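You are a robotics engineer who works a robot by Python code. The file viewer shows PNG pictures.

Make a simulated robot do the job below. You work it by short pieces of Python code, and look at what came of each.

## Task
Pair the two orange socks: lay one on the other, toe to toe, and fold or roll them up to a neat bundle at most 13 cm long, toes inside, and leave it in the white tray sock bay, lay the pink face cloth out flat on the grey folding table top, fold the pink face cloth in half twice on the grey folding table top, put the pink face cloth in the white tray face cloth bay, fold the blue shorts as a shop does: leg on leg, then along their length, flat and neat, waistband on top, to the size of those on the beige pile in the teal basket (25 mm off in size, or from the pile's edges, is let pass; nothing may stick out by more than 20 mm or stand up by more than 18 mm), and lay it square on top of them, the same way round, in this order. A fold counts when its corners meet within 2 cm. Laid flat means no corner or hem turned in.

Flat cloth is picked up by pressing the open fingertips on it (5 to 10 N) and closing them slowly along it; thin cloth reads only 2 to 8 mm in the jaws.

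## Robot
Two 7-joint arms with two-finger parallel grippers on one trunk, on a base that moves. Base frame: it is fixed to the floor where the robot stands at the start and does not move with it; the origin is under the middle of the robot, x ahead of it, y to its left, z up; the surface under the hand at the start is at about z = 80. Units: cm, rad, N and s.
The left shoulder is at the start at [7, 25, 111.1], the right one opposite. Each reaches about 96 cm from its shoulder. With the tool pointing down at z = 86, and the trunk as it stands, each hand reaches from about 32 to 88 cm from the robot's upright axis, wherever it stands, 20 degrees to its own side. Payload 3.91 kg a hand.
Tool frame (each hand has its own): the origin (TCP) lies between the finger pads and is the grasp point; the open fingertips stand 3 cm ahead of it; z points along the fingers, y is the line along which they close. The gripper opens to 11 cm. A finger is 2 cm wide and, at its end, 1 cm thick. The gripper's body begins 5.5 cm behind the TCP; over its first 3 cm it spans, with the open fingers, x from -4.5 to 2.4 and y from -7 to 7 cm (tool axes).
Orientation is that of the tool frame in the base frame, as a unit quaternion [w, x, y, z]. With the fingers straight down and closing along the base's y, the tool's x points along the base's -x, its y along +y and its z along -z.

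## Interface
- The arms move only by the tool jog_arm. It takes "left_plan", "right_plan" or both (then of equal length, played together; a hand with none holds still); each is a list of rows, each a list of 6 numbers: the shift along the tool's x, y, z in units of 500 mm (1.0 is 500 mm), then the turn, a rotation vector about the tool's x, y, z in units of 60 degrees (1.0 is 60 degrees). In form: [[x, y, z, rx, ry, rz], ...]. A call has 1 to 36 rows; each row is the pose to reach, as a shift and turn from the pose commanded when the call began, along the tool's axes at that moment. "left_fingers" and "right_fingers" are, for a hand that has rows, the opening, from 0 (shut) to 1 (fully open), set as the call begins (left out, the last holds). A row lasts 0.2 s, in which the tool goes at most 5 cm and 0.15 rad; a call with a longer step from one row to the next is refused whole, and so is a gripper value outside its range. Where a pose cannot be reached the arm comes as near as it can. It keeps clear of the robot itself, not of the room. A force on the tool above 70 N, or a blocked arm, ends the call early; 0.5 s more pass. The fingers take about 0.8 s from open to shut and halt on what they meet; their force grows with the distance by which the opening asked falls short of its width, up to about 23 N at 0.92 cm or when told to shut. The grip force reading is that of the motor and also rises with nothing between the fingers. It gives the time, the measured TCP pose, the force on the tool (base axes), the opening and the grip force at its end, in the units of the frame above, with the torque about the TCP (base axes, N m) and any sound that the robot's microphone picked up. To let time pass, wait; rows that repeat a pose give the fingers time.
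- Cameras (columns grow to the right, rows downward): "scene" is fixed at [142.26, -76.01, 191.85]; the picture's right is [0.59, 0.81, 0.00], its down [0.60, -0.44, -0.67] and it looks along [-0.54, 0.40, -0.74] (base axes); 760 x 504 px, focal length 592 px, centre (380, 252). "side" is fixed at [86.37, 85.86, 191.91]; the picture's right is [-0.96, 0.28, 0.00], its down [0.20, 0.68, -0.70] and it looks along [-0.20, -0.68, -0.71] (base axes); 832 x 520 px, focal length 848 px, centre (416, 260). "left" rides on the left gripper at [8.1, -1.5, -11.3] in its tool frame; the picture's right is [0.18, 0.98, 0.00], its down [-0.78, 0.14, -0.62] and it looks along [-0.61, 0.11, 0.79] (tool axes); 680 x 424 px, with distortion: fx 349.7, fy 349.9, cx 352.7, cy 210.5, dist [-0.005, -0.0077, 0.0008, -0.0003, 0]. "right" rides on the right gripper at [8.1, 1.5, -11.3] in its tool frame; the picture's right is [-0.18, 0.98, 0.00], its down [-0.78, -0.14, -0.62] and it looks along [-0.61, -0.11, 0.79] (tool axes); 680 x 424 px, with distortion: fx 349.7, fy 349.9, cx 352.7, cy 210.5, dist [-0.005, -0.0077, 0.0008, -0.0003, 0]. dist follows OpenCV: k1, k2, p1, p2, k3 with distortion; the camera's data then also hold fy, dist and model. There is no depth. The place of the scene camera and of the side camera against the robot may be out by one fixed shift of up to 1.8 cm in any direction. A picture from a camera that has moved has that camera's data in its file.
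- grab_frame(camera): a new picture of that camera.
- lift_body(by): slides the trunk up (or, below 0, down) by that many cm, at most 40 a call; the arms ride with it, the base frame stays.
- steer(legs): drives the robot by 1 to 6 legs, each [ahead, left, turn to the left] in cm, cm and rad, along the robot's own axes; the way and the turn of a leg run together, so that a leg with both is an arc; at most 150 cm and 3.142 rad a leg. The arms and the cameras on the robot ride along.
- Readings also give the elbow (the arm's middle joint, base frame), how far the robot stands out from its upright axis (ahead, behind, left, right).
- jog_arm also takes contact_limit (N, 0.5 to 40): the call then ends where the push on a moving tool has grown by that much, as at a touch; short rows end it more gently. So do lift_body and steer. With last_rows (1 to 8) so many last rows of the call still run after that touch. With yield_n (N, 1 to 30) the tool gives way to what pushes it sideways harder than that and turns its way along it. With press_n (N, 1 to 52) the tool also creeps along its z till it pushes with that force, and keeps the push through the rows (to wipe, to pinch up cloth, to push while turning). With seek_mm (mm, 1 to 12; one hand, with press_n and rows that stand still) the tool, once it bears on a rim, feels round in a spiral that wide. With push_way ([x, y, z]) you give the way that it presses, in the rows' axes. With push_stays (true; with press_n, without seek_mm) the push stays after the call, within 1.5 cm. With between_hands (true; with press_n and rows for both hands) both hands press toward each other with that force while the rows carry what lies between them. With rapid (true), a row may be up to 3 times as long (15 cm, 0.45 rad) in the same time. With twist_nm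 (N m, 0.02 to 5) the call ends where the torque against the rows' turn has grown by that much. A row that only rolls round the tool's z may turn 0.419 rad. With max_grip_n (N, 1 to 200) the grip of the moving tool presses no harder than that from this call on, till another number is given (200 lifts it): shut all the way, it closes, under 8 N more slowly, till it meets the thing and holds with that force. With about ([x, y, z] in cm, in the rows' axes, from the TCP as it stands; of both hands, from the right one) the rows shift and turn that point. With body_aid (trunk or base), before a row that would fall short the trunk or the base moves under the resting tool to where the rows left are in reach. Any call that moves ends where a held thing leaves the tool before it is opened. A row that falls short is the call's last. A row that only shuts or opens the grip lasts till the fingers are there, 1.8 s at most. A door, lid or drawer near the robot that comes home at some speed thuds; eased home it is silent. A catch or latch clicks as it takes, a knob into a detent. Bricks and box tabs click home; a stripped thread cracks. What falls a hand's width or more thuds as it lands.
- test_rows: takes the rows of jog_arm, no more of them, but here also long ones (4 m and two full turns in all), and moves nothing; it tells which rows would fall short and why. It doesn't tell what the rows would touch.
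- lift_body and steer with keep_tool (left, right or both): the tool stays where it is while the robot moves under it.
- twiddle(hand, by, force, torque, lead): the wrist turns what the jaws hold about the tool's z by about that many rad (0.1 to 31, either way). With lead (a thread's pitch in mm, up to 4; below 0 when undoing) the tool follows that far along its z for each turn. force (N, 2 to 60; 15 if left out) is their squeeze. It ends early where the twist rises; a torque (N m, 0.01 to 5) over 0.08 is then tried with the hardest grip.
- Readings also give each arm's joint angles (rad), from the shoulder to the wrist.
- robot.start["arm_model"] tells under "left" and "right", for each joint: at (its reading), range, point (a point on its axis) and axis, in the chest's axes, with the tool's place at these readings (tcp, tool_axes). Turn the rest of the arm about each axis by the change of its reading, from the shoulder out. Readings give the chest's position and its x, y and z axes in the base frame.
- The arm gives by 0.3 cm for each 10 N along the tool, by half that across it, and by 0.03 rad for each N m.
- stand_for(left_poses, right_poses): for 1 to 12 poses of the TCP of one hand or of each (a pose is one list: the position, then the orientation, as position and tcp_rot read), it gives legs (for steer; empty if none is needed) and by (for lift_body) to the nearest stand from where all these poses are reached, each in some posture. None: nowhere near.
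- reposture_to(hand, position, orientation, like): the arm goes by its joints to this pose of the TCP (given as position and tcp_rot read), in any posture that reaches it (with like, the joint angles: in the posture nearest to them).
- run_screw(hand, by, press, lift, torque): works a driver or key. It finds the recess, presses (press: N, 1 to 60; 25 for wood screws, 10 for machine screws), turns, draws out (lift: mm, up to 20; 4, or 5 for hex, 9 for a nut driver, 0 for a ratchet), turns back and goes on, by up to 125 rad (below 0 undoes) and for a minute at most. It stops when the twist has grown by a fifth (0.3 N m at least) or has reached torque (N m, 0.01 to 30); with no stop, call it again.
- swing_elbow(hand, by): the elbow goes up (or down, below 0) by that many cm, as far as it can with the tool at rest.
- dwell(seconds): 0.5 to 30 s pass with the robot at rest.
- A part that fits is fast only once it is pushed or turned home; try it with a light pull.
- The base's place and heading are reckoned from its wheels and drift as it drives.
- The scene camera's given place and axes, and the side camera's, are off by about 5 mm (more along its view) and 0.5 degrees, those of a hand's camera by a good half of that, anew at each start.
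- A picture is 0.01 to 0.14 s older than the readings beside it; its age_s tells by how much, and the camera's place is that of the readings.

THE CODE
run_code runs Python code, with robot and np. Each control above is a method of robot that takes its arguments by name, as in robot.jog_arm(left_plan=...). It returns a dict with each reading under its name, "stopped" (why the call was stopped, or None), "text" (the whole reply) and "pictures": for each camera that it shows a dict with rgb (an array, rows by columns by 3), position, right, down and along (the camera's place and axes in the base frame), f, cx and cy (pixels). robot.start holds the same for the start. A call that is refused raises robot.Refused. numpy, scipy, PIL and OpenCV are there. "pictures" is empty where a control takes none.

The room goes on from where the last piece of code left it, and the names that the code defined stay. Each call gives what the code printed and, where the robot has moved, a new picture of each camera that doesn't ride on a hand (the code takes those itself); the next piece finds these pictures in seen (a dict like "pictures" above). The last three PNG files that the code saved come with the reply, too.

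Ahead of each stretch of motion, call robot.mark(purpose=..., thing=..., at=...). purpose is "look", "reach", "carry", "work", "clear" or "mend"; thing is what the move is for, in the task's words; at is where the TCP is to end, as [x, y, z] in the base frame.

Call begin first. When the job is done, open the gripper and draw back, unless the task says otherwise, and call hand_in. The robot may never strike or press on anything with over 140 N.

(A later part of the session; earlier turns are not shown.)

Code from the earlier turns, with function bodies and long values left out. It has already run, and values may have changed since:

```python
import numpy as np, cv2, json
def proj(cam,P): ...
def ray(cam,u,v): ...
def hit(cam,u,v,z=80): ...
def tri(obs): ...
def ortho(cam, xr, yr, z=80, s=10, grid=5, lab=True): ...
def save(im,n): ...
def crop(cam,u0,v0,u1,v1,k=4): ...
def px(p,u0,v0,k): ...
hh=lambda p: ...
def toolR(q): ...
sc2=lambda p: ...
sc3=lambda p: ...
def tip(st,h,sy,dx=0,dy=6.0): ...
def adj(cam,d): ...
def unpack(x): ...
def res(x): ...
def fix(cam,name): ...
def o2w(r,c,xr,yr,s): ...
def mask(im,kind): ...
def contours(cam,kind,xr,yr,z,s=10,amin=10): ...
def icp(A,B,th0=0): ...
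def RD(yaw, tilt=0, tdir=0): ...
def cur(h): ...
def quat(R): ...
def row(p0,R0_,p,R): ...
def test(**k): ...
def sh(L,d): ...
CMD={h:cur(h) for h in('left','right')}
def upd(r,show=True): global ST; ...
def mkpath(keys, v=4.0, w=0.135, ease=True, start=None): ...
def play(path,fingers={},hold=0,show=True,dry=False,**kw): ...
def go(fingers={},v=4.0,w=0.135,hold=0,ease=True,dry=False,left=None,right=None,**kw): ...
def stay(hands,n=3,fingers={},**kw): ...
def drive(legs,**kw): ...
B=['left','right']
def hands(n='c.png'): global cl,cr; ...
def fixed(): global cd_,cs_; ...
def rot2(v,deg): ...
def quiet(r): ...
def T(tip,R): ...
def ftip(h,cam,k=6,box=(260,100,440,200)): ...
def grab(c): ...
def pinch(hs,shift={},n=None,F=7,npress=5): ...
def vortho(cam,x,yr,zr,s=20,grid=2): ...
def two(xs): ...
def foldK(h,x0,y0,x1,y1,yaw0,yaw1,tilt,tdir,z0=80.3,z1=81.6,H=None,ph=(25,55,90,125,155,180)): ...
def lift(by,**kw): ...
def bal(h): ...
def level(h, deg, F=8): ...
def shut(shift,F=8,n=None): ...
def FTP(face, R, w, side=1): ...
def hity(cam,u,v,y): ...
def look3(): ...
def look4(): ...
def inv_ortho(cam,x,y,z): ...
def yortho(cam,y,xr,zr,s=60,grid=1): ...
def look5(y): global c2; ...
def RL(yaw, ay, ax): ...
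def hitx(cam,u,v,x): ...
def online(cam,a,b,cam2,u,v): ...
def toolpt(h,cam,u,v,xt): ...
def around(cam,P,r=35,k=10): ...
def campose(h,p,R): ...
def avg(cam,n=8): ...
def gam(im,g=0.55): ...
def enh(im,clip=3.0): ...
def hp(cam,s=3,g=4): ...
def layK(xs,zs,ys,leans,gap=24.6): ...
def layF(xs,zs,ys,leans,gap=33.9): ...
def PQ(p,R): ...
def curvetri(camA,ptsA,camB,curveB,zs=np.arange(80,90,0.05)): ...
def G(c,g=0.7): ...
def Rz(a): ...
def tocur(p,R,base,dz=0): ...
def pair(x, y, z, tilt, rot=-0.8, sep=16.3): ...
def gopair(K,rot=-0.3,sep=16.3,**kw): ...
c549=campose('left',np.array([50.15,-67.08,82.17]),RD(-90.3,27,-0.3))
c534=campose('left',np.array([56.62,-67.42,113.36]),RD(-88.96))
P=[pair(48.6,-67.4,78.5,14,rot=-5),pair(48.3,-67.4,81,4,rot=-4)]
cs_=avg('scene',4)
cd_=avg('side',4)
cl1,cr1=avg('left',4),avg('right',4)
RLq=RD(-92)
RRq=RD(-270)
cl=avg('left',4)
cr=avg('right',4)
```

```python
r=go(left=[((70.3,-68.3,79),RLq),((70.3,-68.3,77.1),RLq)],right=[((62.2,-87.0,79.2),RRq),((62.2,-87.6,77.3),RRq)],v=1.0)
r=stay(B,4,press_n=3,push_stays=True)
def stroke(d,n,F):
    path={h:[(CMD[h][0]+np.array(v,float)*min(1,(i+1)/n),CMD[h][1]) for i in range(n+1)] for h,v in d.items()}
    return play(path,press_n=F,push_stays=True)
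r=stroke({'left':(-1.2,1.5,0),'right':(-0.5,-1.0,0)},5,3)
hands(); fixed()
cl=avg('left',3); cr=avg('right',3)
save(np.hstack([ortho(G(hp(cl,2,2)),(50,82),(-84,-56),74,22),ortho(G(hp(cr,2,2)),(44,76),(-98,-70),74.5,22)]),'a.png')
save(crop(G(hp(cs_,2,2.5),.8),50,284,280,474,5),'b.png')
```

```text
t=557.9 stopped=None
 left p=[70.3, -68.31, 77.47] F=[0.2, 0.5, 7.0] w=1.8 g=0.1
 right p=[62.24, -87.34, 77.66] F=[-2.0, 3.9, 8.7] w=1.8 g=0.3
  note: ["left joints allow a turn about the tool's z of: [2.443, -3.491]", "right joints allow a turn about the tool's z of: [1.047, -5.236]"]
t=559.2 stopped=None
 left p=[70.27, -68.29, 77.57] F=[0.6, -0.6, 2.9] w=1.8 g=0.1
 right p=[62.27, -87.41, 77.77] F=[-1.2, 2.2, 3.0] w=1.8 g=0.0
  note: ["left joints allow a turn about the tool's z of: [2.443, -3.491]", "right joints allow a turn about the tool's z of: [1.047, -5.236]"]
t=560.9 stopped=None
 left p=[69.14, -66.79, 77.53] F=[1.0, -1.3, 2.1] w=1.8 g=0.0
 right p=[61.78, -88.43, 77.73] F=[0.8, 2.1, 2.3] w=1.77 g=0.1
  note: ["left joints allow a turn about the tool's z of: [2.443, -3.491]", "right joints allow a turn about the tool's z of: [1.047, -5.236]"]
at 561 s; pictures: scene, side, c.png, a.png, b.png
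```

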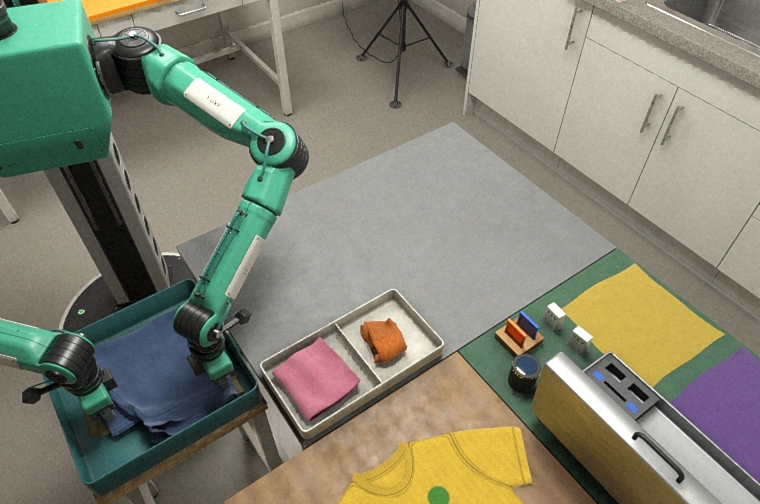

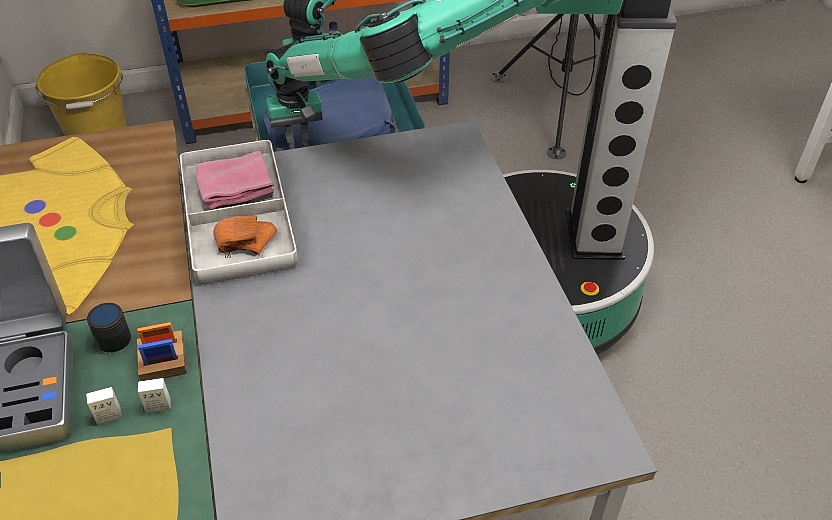

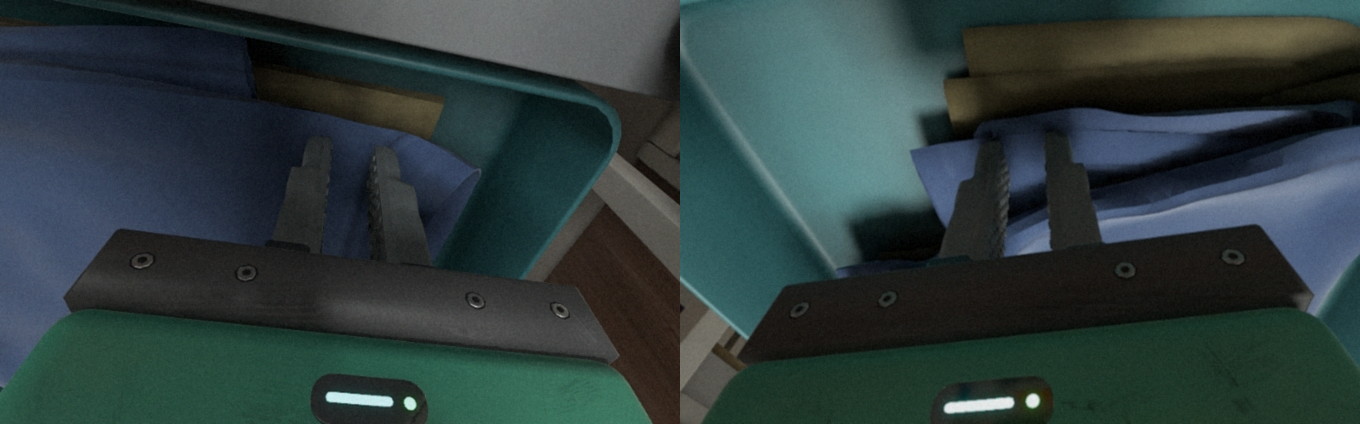

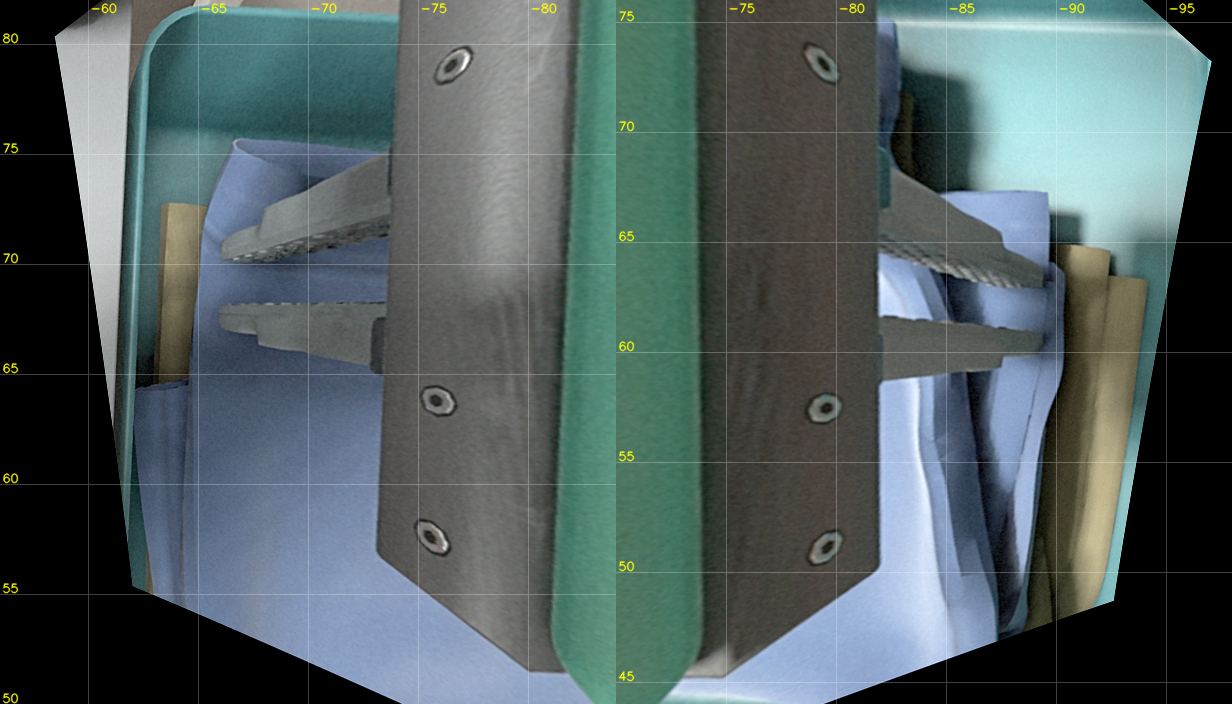

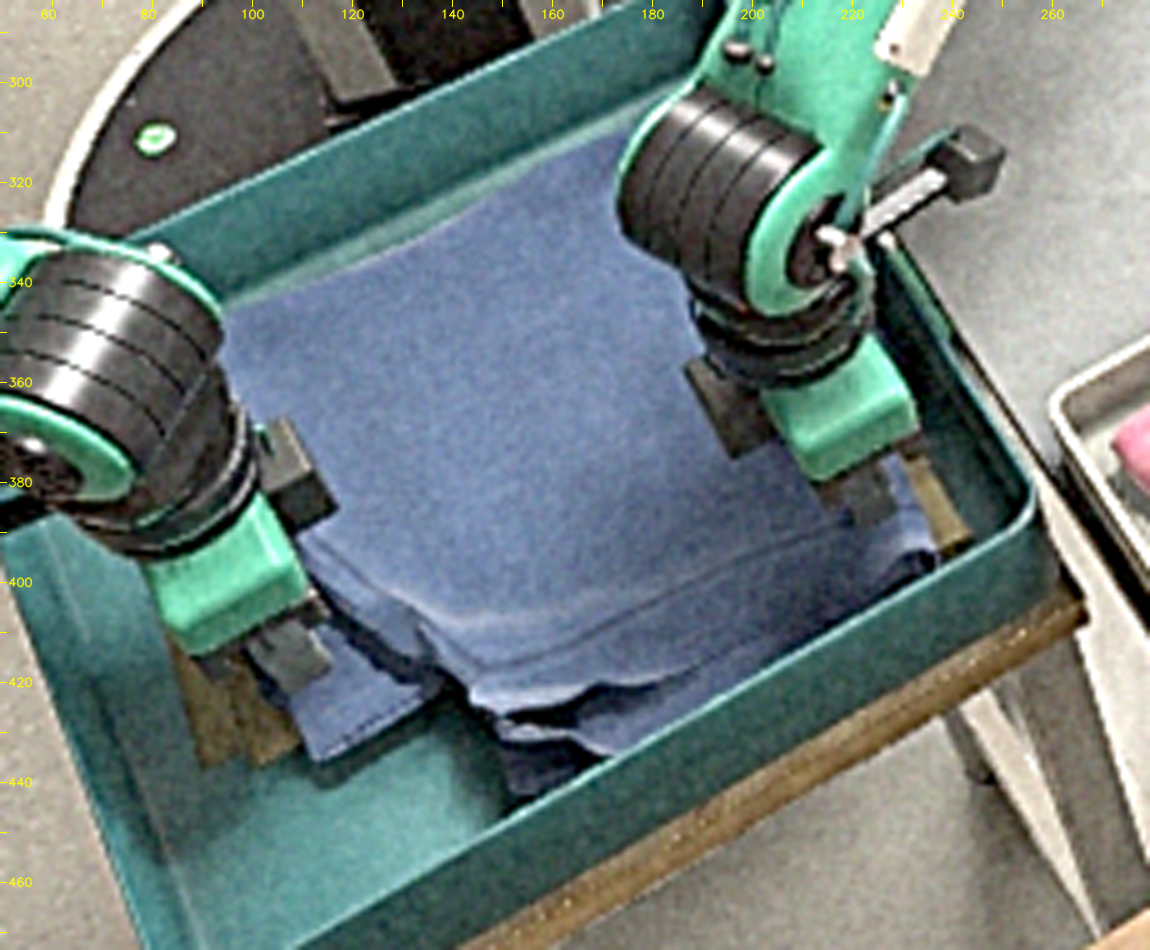

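```python
r=stroke({'left':(1.3,-1.6,0),'right':(-0.7,-1.8,0)},7,3.5)
hands(); cs_=avg('scene',3)
cl=avg('left',3); cr=avg('right',3)
save(np.hstack([ortho(G(hp(cl,2,2)),(50,82),(-84,-56),74.5,22),ortho(G(hp(cr,2,2)),(44,76),(-98,-70),74.5,22)]),'a.png')
save(crop(G(hp(cs_,2,2.5),.8),50,284,280,474,5),'b.png')
```

```text
t=563.0 stopped=None
 left p=[70.39, -68.29, 77.47] F=[-0.8, 1.7, 3.8] w=1.8 g=0.0
 right p=[61.06, -90.33, 77.59] F=[-0.1, 1.4, 1.9] w=1.8 g=0.3
  note: ["left joints allow a turn about the tool's z of: [2.443, -3.491]", "right joints allow a turn about the tool's z of: [1.047, -5.236]"]
at 563 s; pictures: scene, side, c.png, a.png, b.png
```

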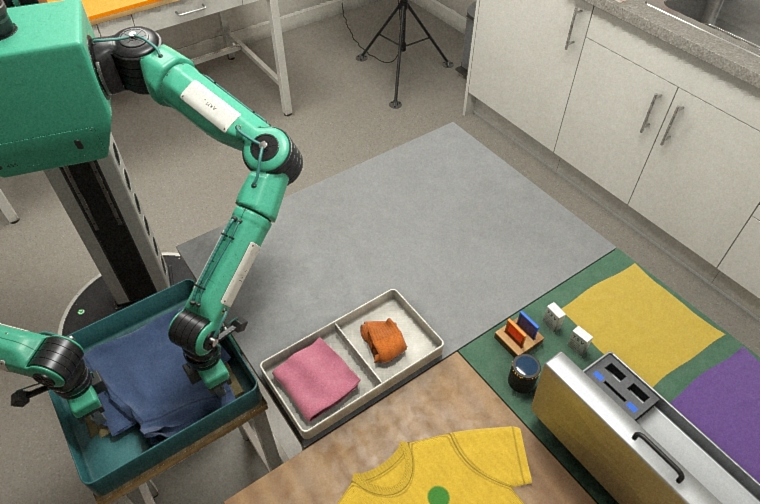

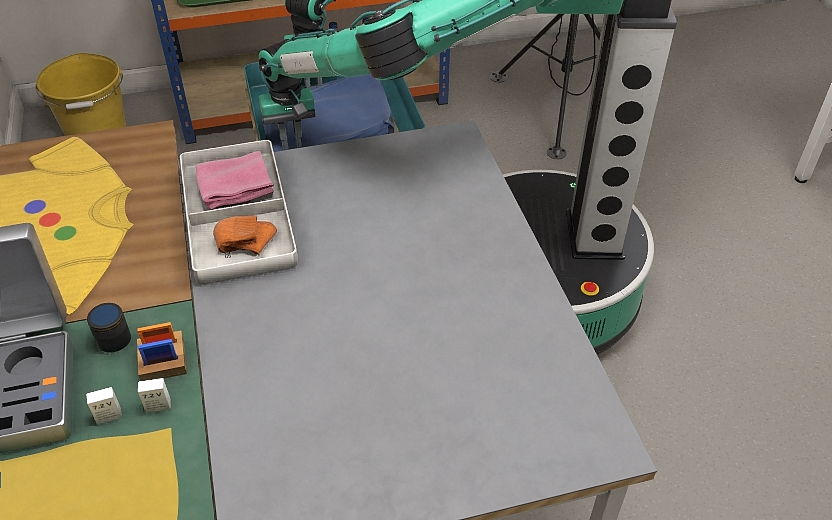

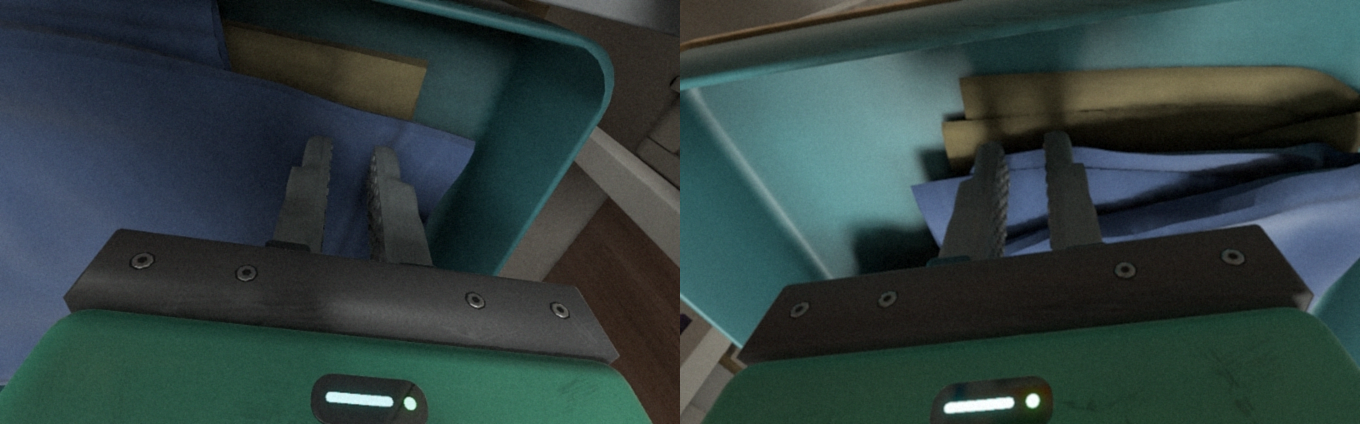

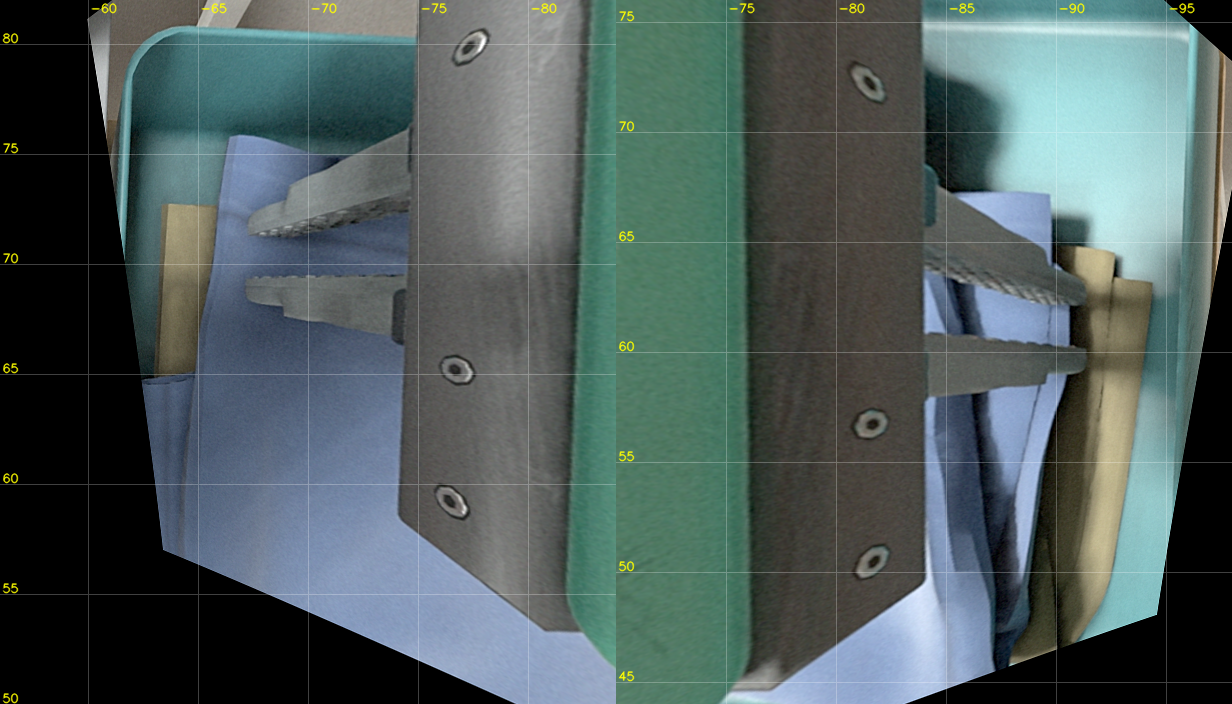

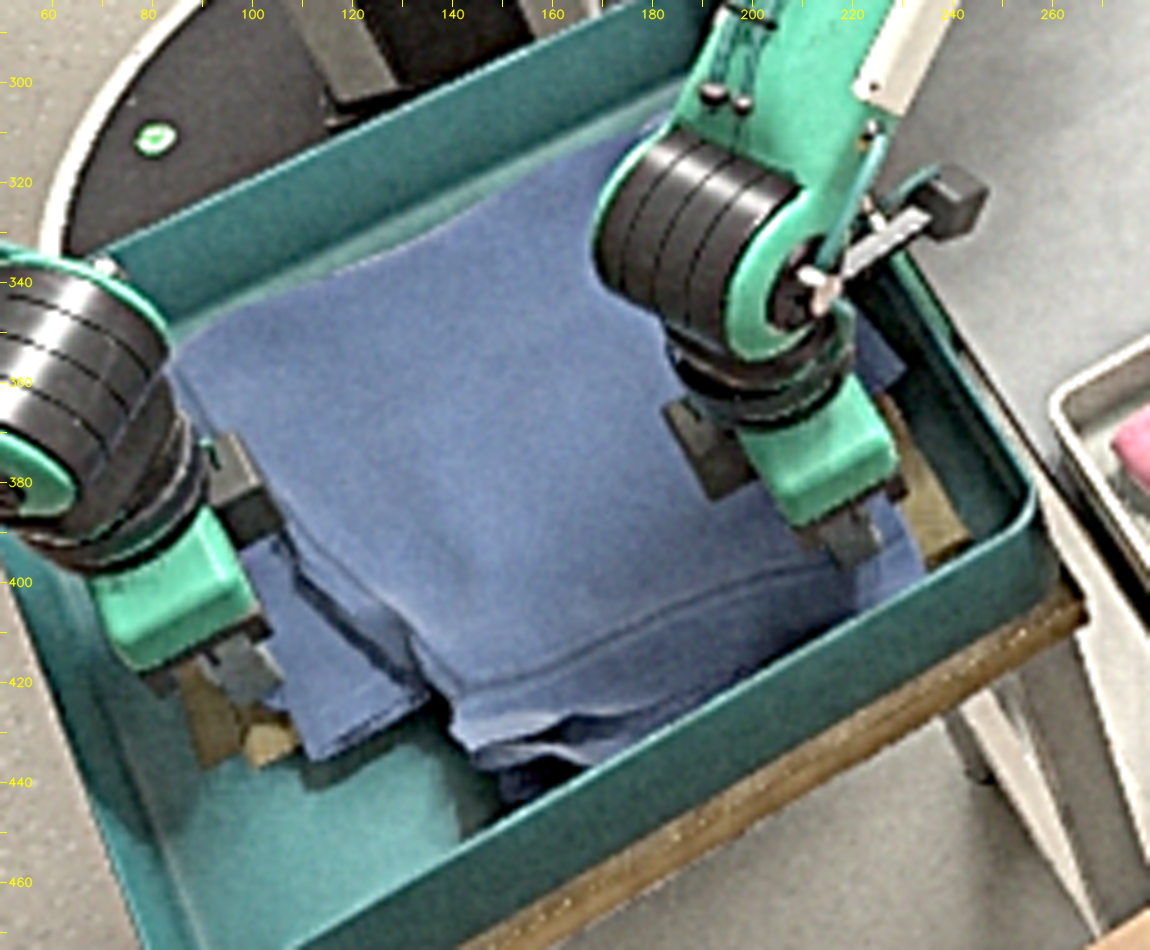

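```python
robot.mark(purpose='mend',thing='blue shorts: pinch the waistband at its folded edge',at=[70.6,-66.9,77.5])
RLw=RD(-184)
r=go(left=[((70.4,-68.2,80),RD(-100)),((70.5,-67.2,81),RD(-150)),((70.6,-66.8,80),RD(-180)),((70.6,-66.8,78.6),RLw)],fingers={},v=2)
r=go(left=[((70.6,-66.8,78.5),RLw)],fingers={'left':4.0},hold=1) if False else r
cl=avg('left',3)
save(crop(G(hp(cl,2,2)),60,0,680,300,2),'a.png')
save(ortho(G(hp(cl,2,2)),(56,80),(-88,-56),74.7,26),'b.png')
```

```text
t=566.1 stopped=None
 left p=[70.68, -66.92, 78.66] F=[0.4, -0.1, 0.2] w=1.8 g=0.1
 right p=[61.06, -90.32, 77.57] F=[-0.6, 0.4, 3.6] w=1.8 g=0.4
  note: ["left joints allow a turn about the tool's z of: [0.873, -5.061]"]
at 566 s; pictures: scene, side, a.png, b.png
```

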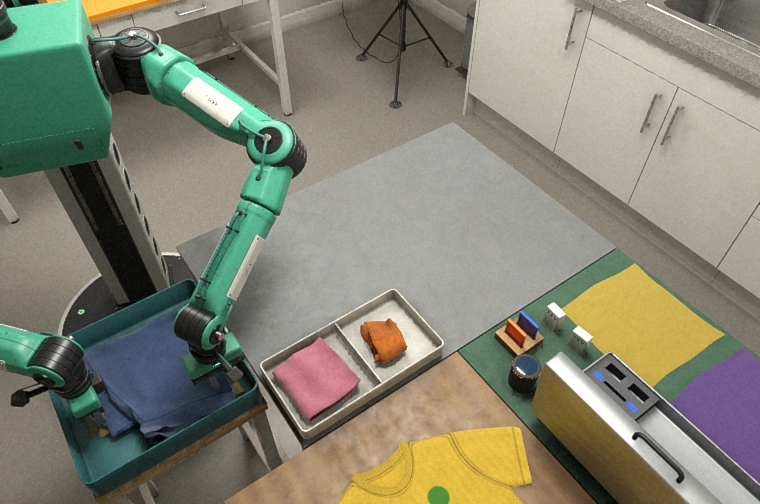

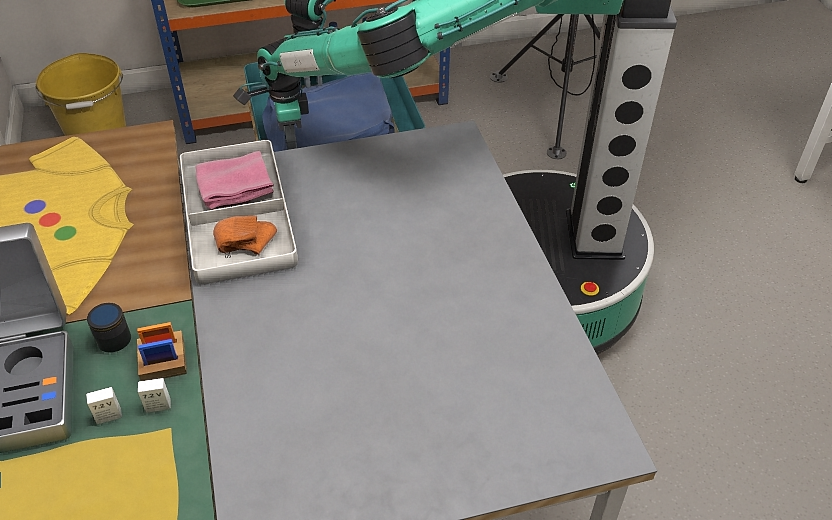

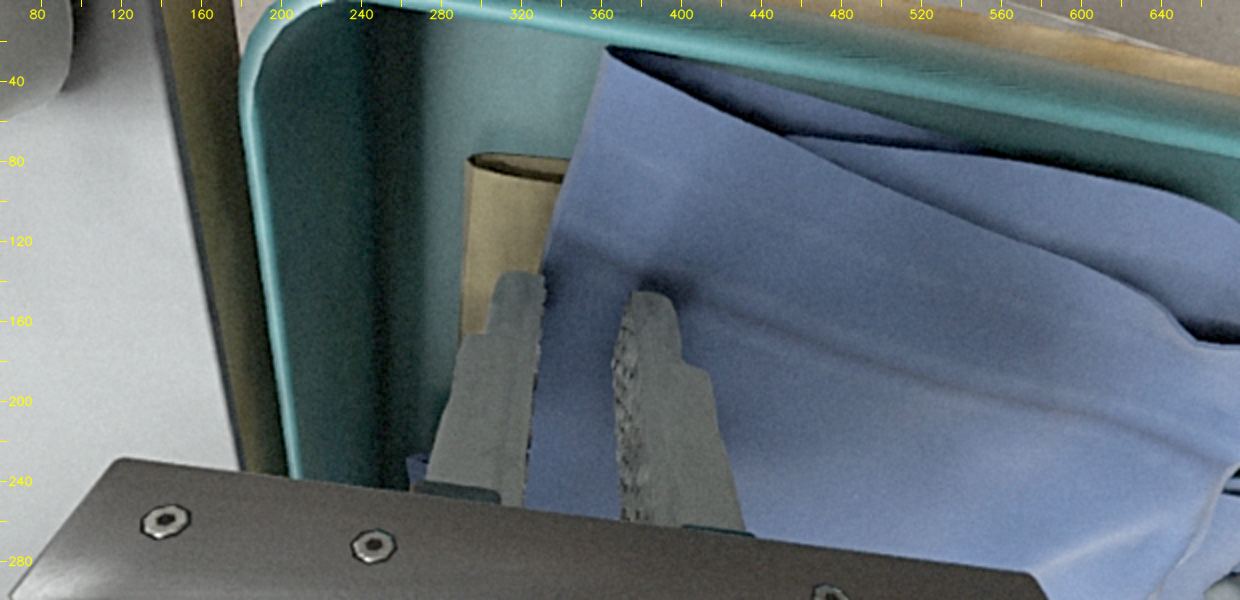

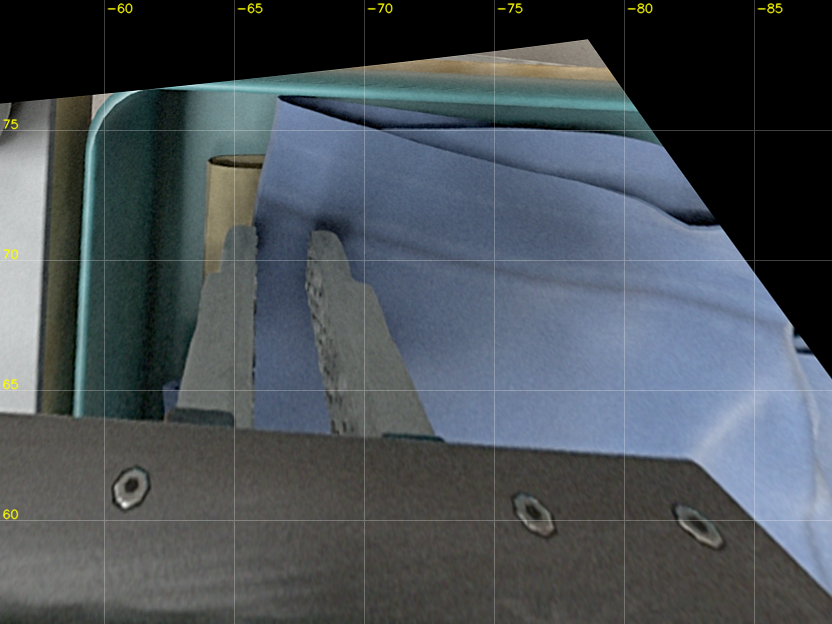

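```python
r=go(left=[((70.7,-67.2,78.4),RLw),((70.7,-67.3,77.65),RLw)],fingers={'left':4.2},v=0.35)
r=stay(['left'],3,press_n=5,push_stays=True)
print(bal('left'))
r=shut({'left':(0,0.2,0)},F=5,n=8)
r=stay(['left'],4,fingers={'left':0},press_n=4,max_grip_n=200)
cl=avg('left',3)
save(crop(G(hp(cl,2,2)),60,0,680,300,2),'a.png')
```

```text
t=567.5 stopped=None
 left p=[70.7, -67.35, 77.73] F=[0.4, -0.2, 0.7] w=4.2 g=0.5
 right p=[61.05, -90.32, 77.57] F=[-0.5, 0.3, 3.5] w=1.8 g=0.7
  note: ["left joints allow a turn about the tool's z of: [0.873, -5.061]"]
t=568.3 stopped=None
 left p=[70.71, -67.4, 77.51] F=[0.4, -0.3, 2.8] w=4.2 g=0.2
 right p=[61.04, -90.32, 77.57] F=[-0.3, 0.2, 3.0] w=1.8 g=0.2
  note: ["left joints allow a turn about the tool's z of: [0.873, -5.061]"]
(array([-1.75,  1.6 ]), array([-0.07, -1.  , -0.  ]))
t=572.7 stopped=None
 left p=[70.71, -67.18, 77.47] F=[0.0, 0.1, 5.0] w=0.53 g=7.5
 right p=[61.06, -90.33, 77.56] F=[-0.9, 0.9, 4.0] w=1.77 g=0.7
  note: ["left joints allow a turn about the tool's z of: [0.873, -5.061]"]
t=574.0 stopped=None
 left p=[70.7, -67.14, 77.51] F=[0.2, -0.9, 3.6] w=0.45 g=22.8
 right p=[61.04, -90.33, 77.58] F=[0.0, 0.7, 3.1] w=1.8 g=0.1
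  note: ["left joints allow a turn about the tool's z of: [0.873, -5.061]"]
at 574 s; pictures: scene, side, a.png
```

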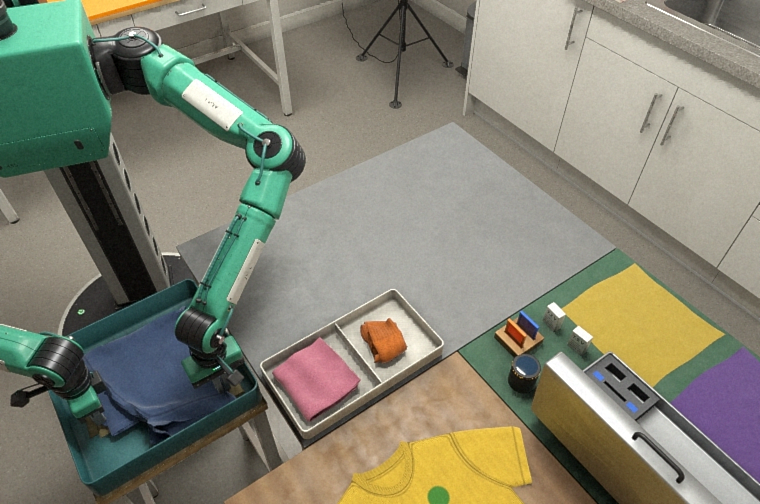

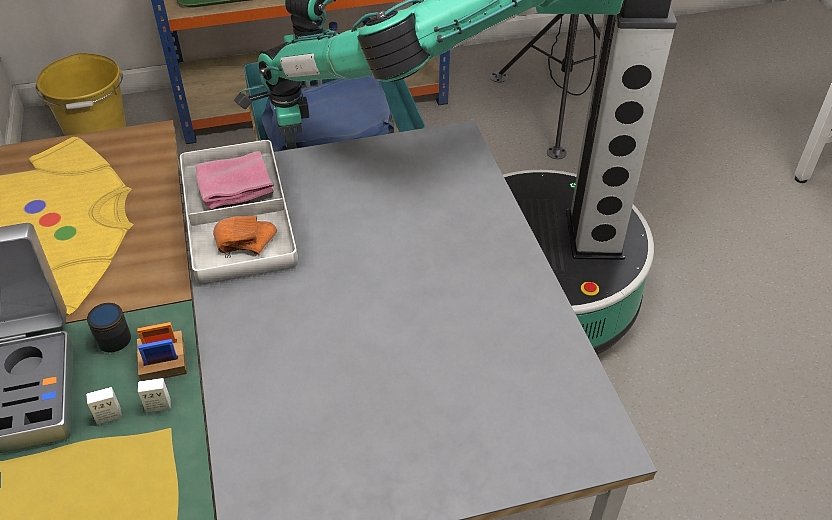

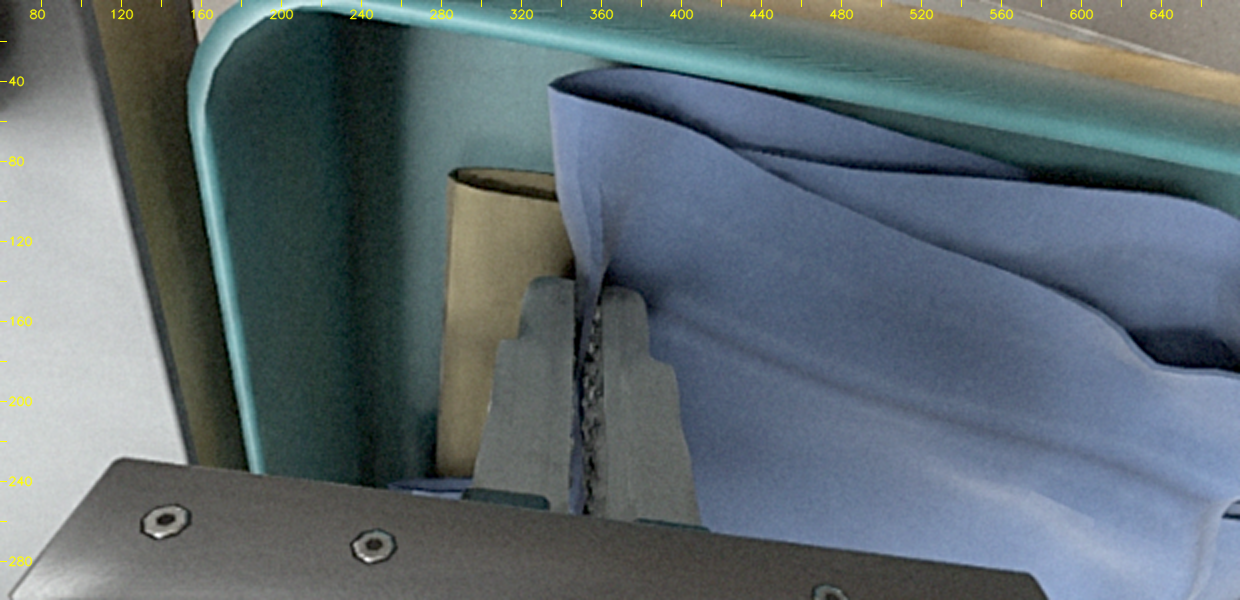

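```python
robot.mark(purpose='mend',thing='blue shorts: re-lay the waist half square on the pile',at=[68,-64.8,77.6])
r=go(left=[((70.3,-66.7,80),RD(-183)),((68.6,-65.0,83),RD(-180)),((66.6,-63.8,84),RD(-177))],v=1.0)
cl=avg('left',3); cs_=avg('scene',3); cd_=avg('side',3)
save(crop(G(hp(cl,2,2)),60,0,680,300,2),'a.png')
save(crop(G(hp(cs_,2,2.5),.8),50,284,280,474,5),'b.png')
save(crop(G(hp(cd_,2,2.5),.8),220,30,430,160,6),'c.png')
```

```text
t=576.5 stopped=None
 left p=[66.68, -63.87, 83.97] F=[0.5, -0.9, -0.4] w=0.42 g=23.3
 right p=[61.05, -90.32, 77.56] F=[-0.9, 0.1, 3.9] w=1.77 g=0.0
  note: ["left joints allow a turn about the tool's z of: [1.047, -4.887]"]
at 577 s; pictures: scene, side, a.png, b.png, c.png
```

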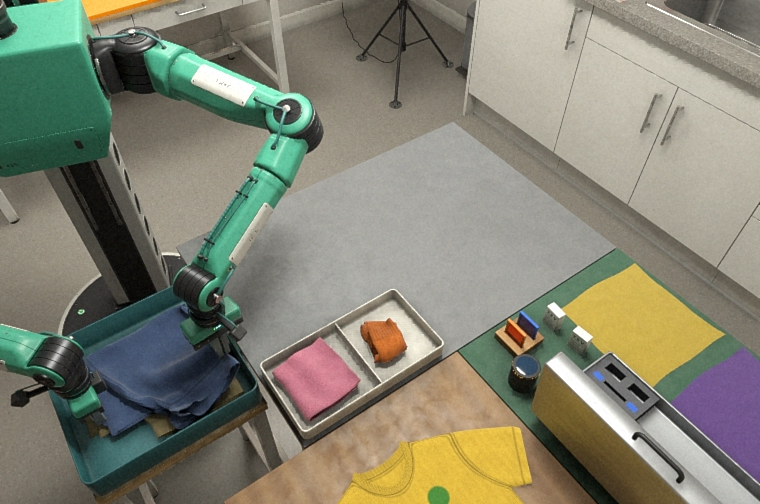

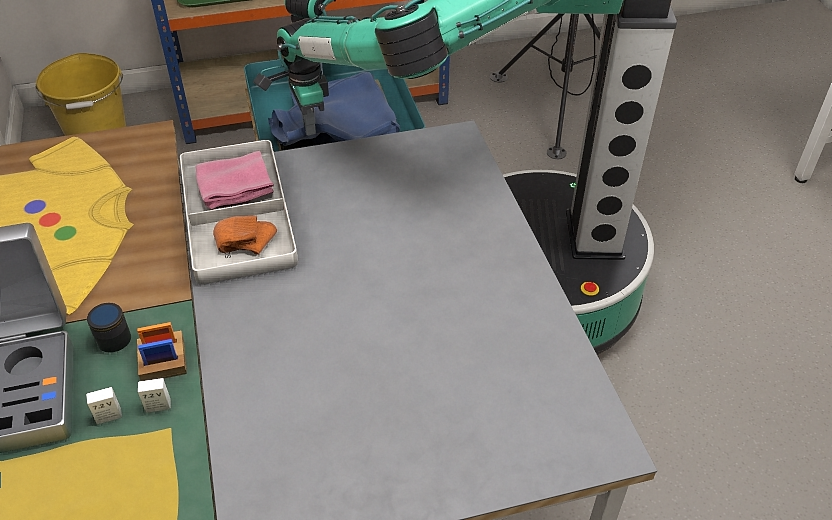

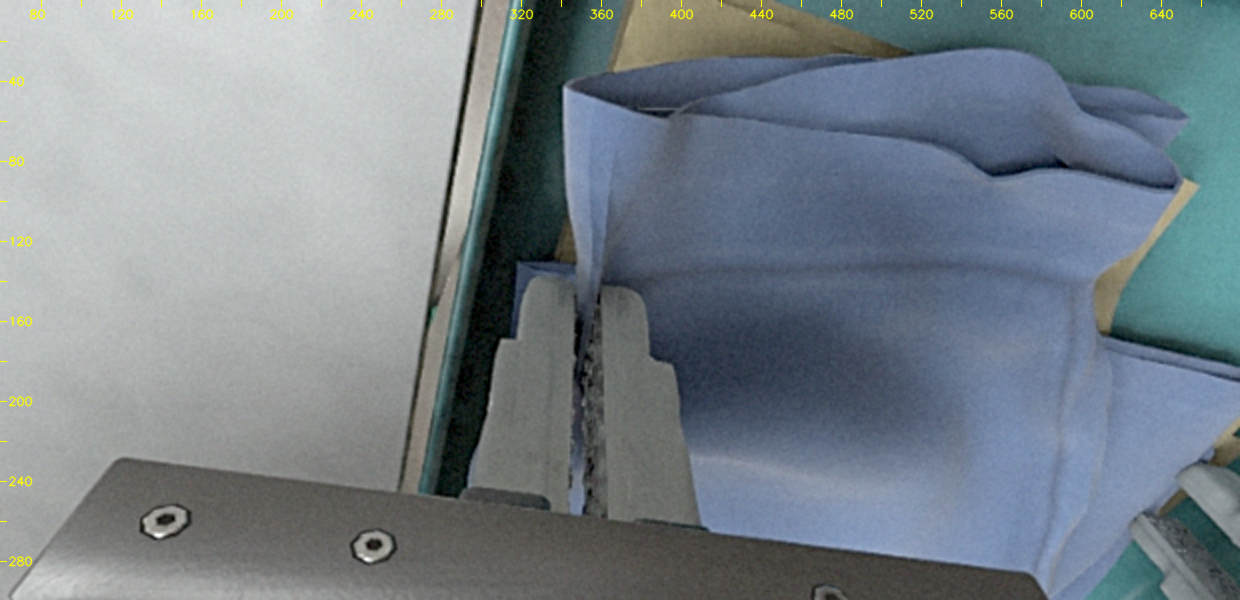

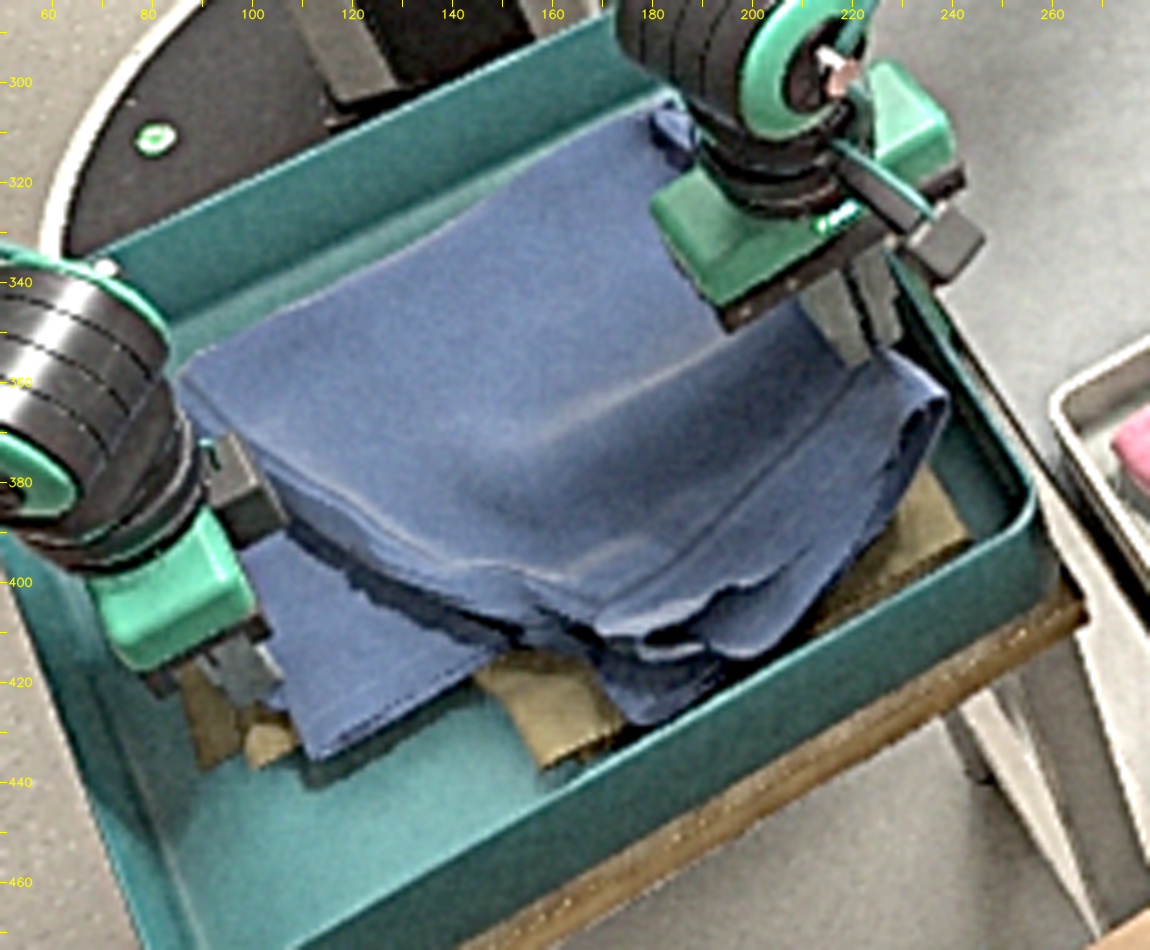

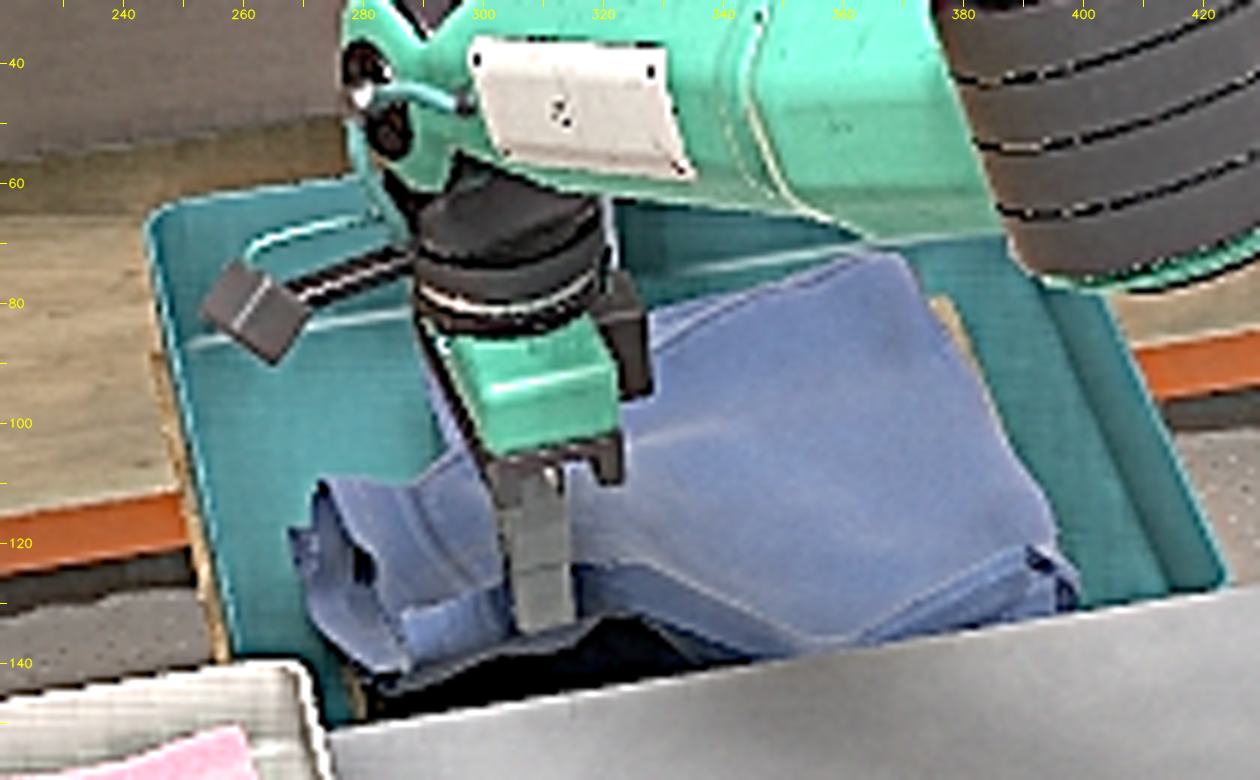

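```python
r=go(left=[((67.0,-65.0,81.5),RD(-179)),((67.5,-65.6,79),RD(-180)),((68.2,-65.2,77.9),RD(-180))],v=0.7)
cl=avg('left',3); cs_=avg('scene',3); cd_=avg('side',3)
save(crop(G(hp(cl,2,2)),60,0,680,300,2),'a.png')
save(crop(G(hp(cs_,2,2.5),.8),50,284,280,474,5),'b.png')
save(crop(G(hp(cd_,2,2.5),.8),220,30,430,160,6),'c.png')
```

```text
t=579.4 stopped=None
 left p=[68.23, -65.25, 78.08] F=[0.2, 0.0, 4.0] w=0.42 g=23.5
 right p=[61.03, -90.33, 77.57] F=[-0.3, 0.3, 3.7] w=1.8 g=0.5
  note: ["left joints allow a turn about the tool's z of: [1.047, -4.887]"]
at 579 s; pictures: scene, side, a.png, b.png, c.png
```

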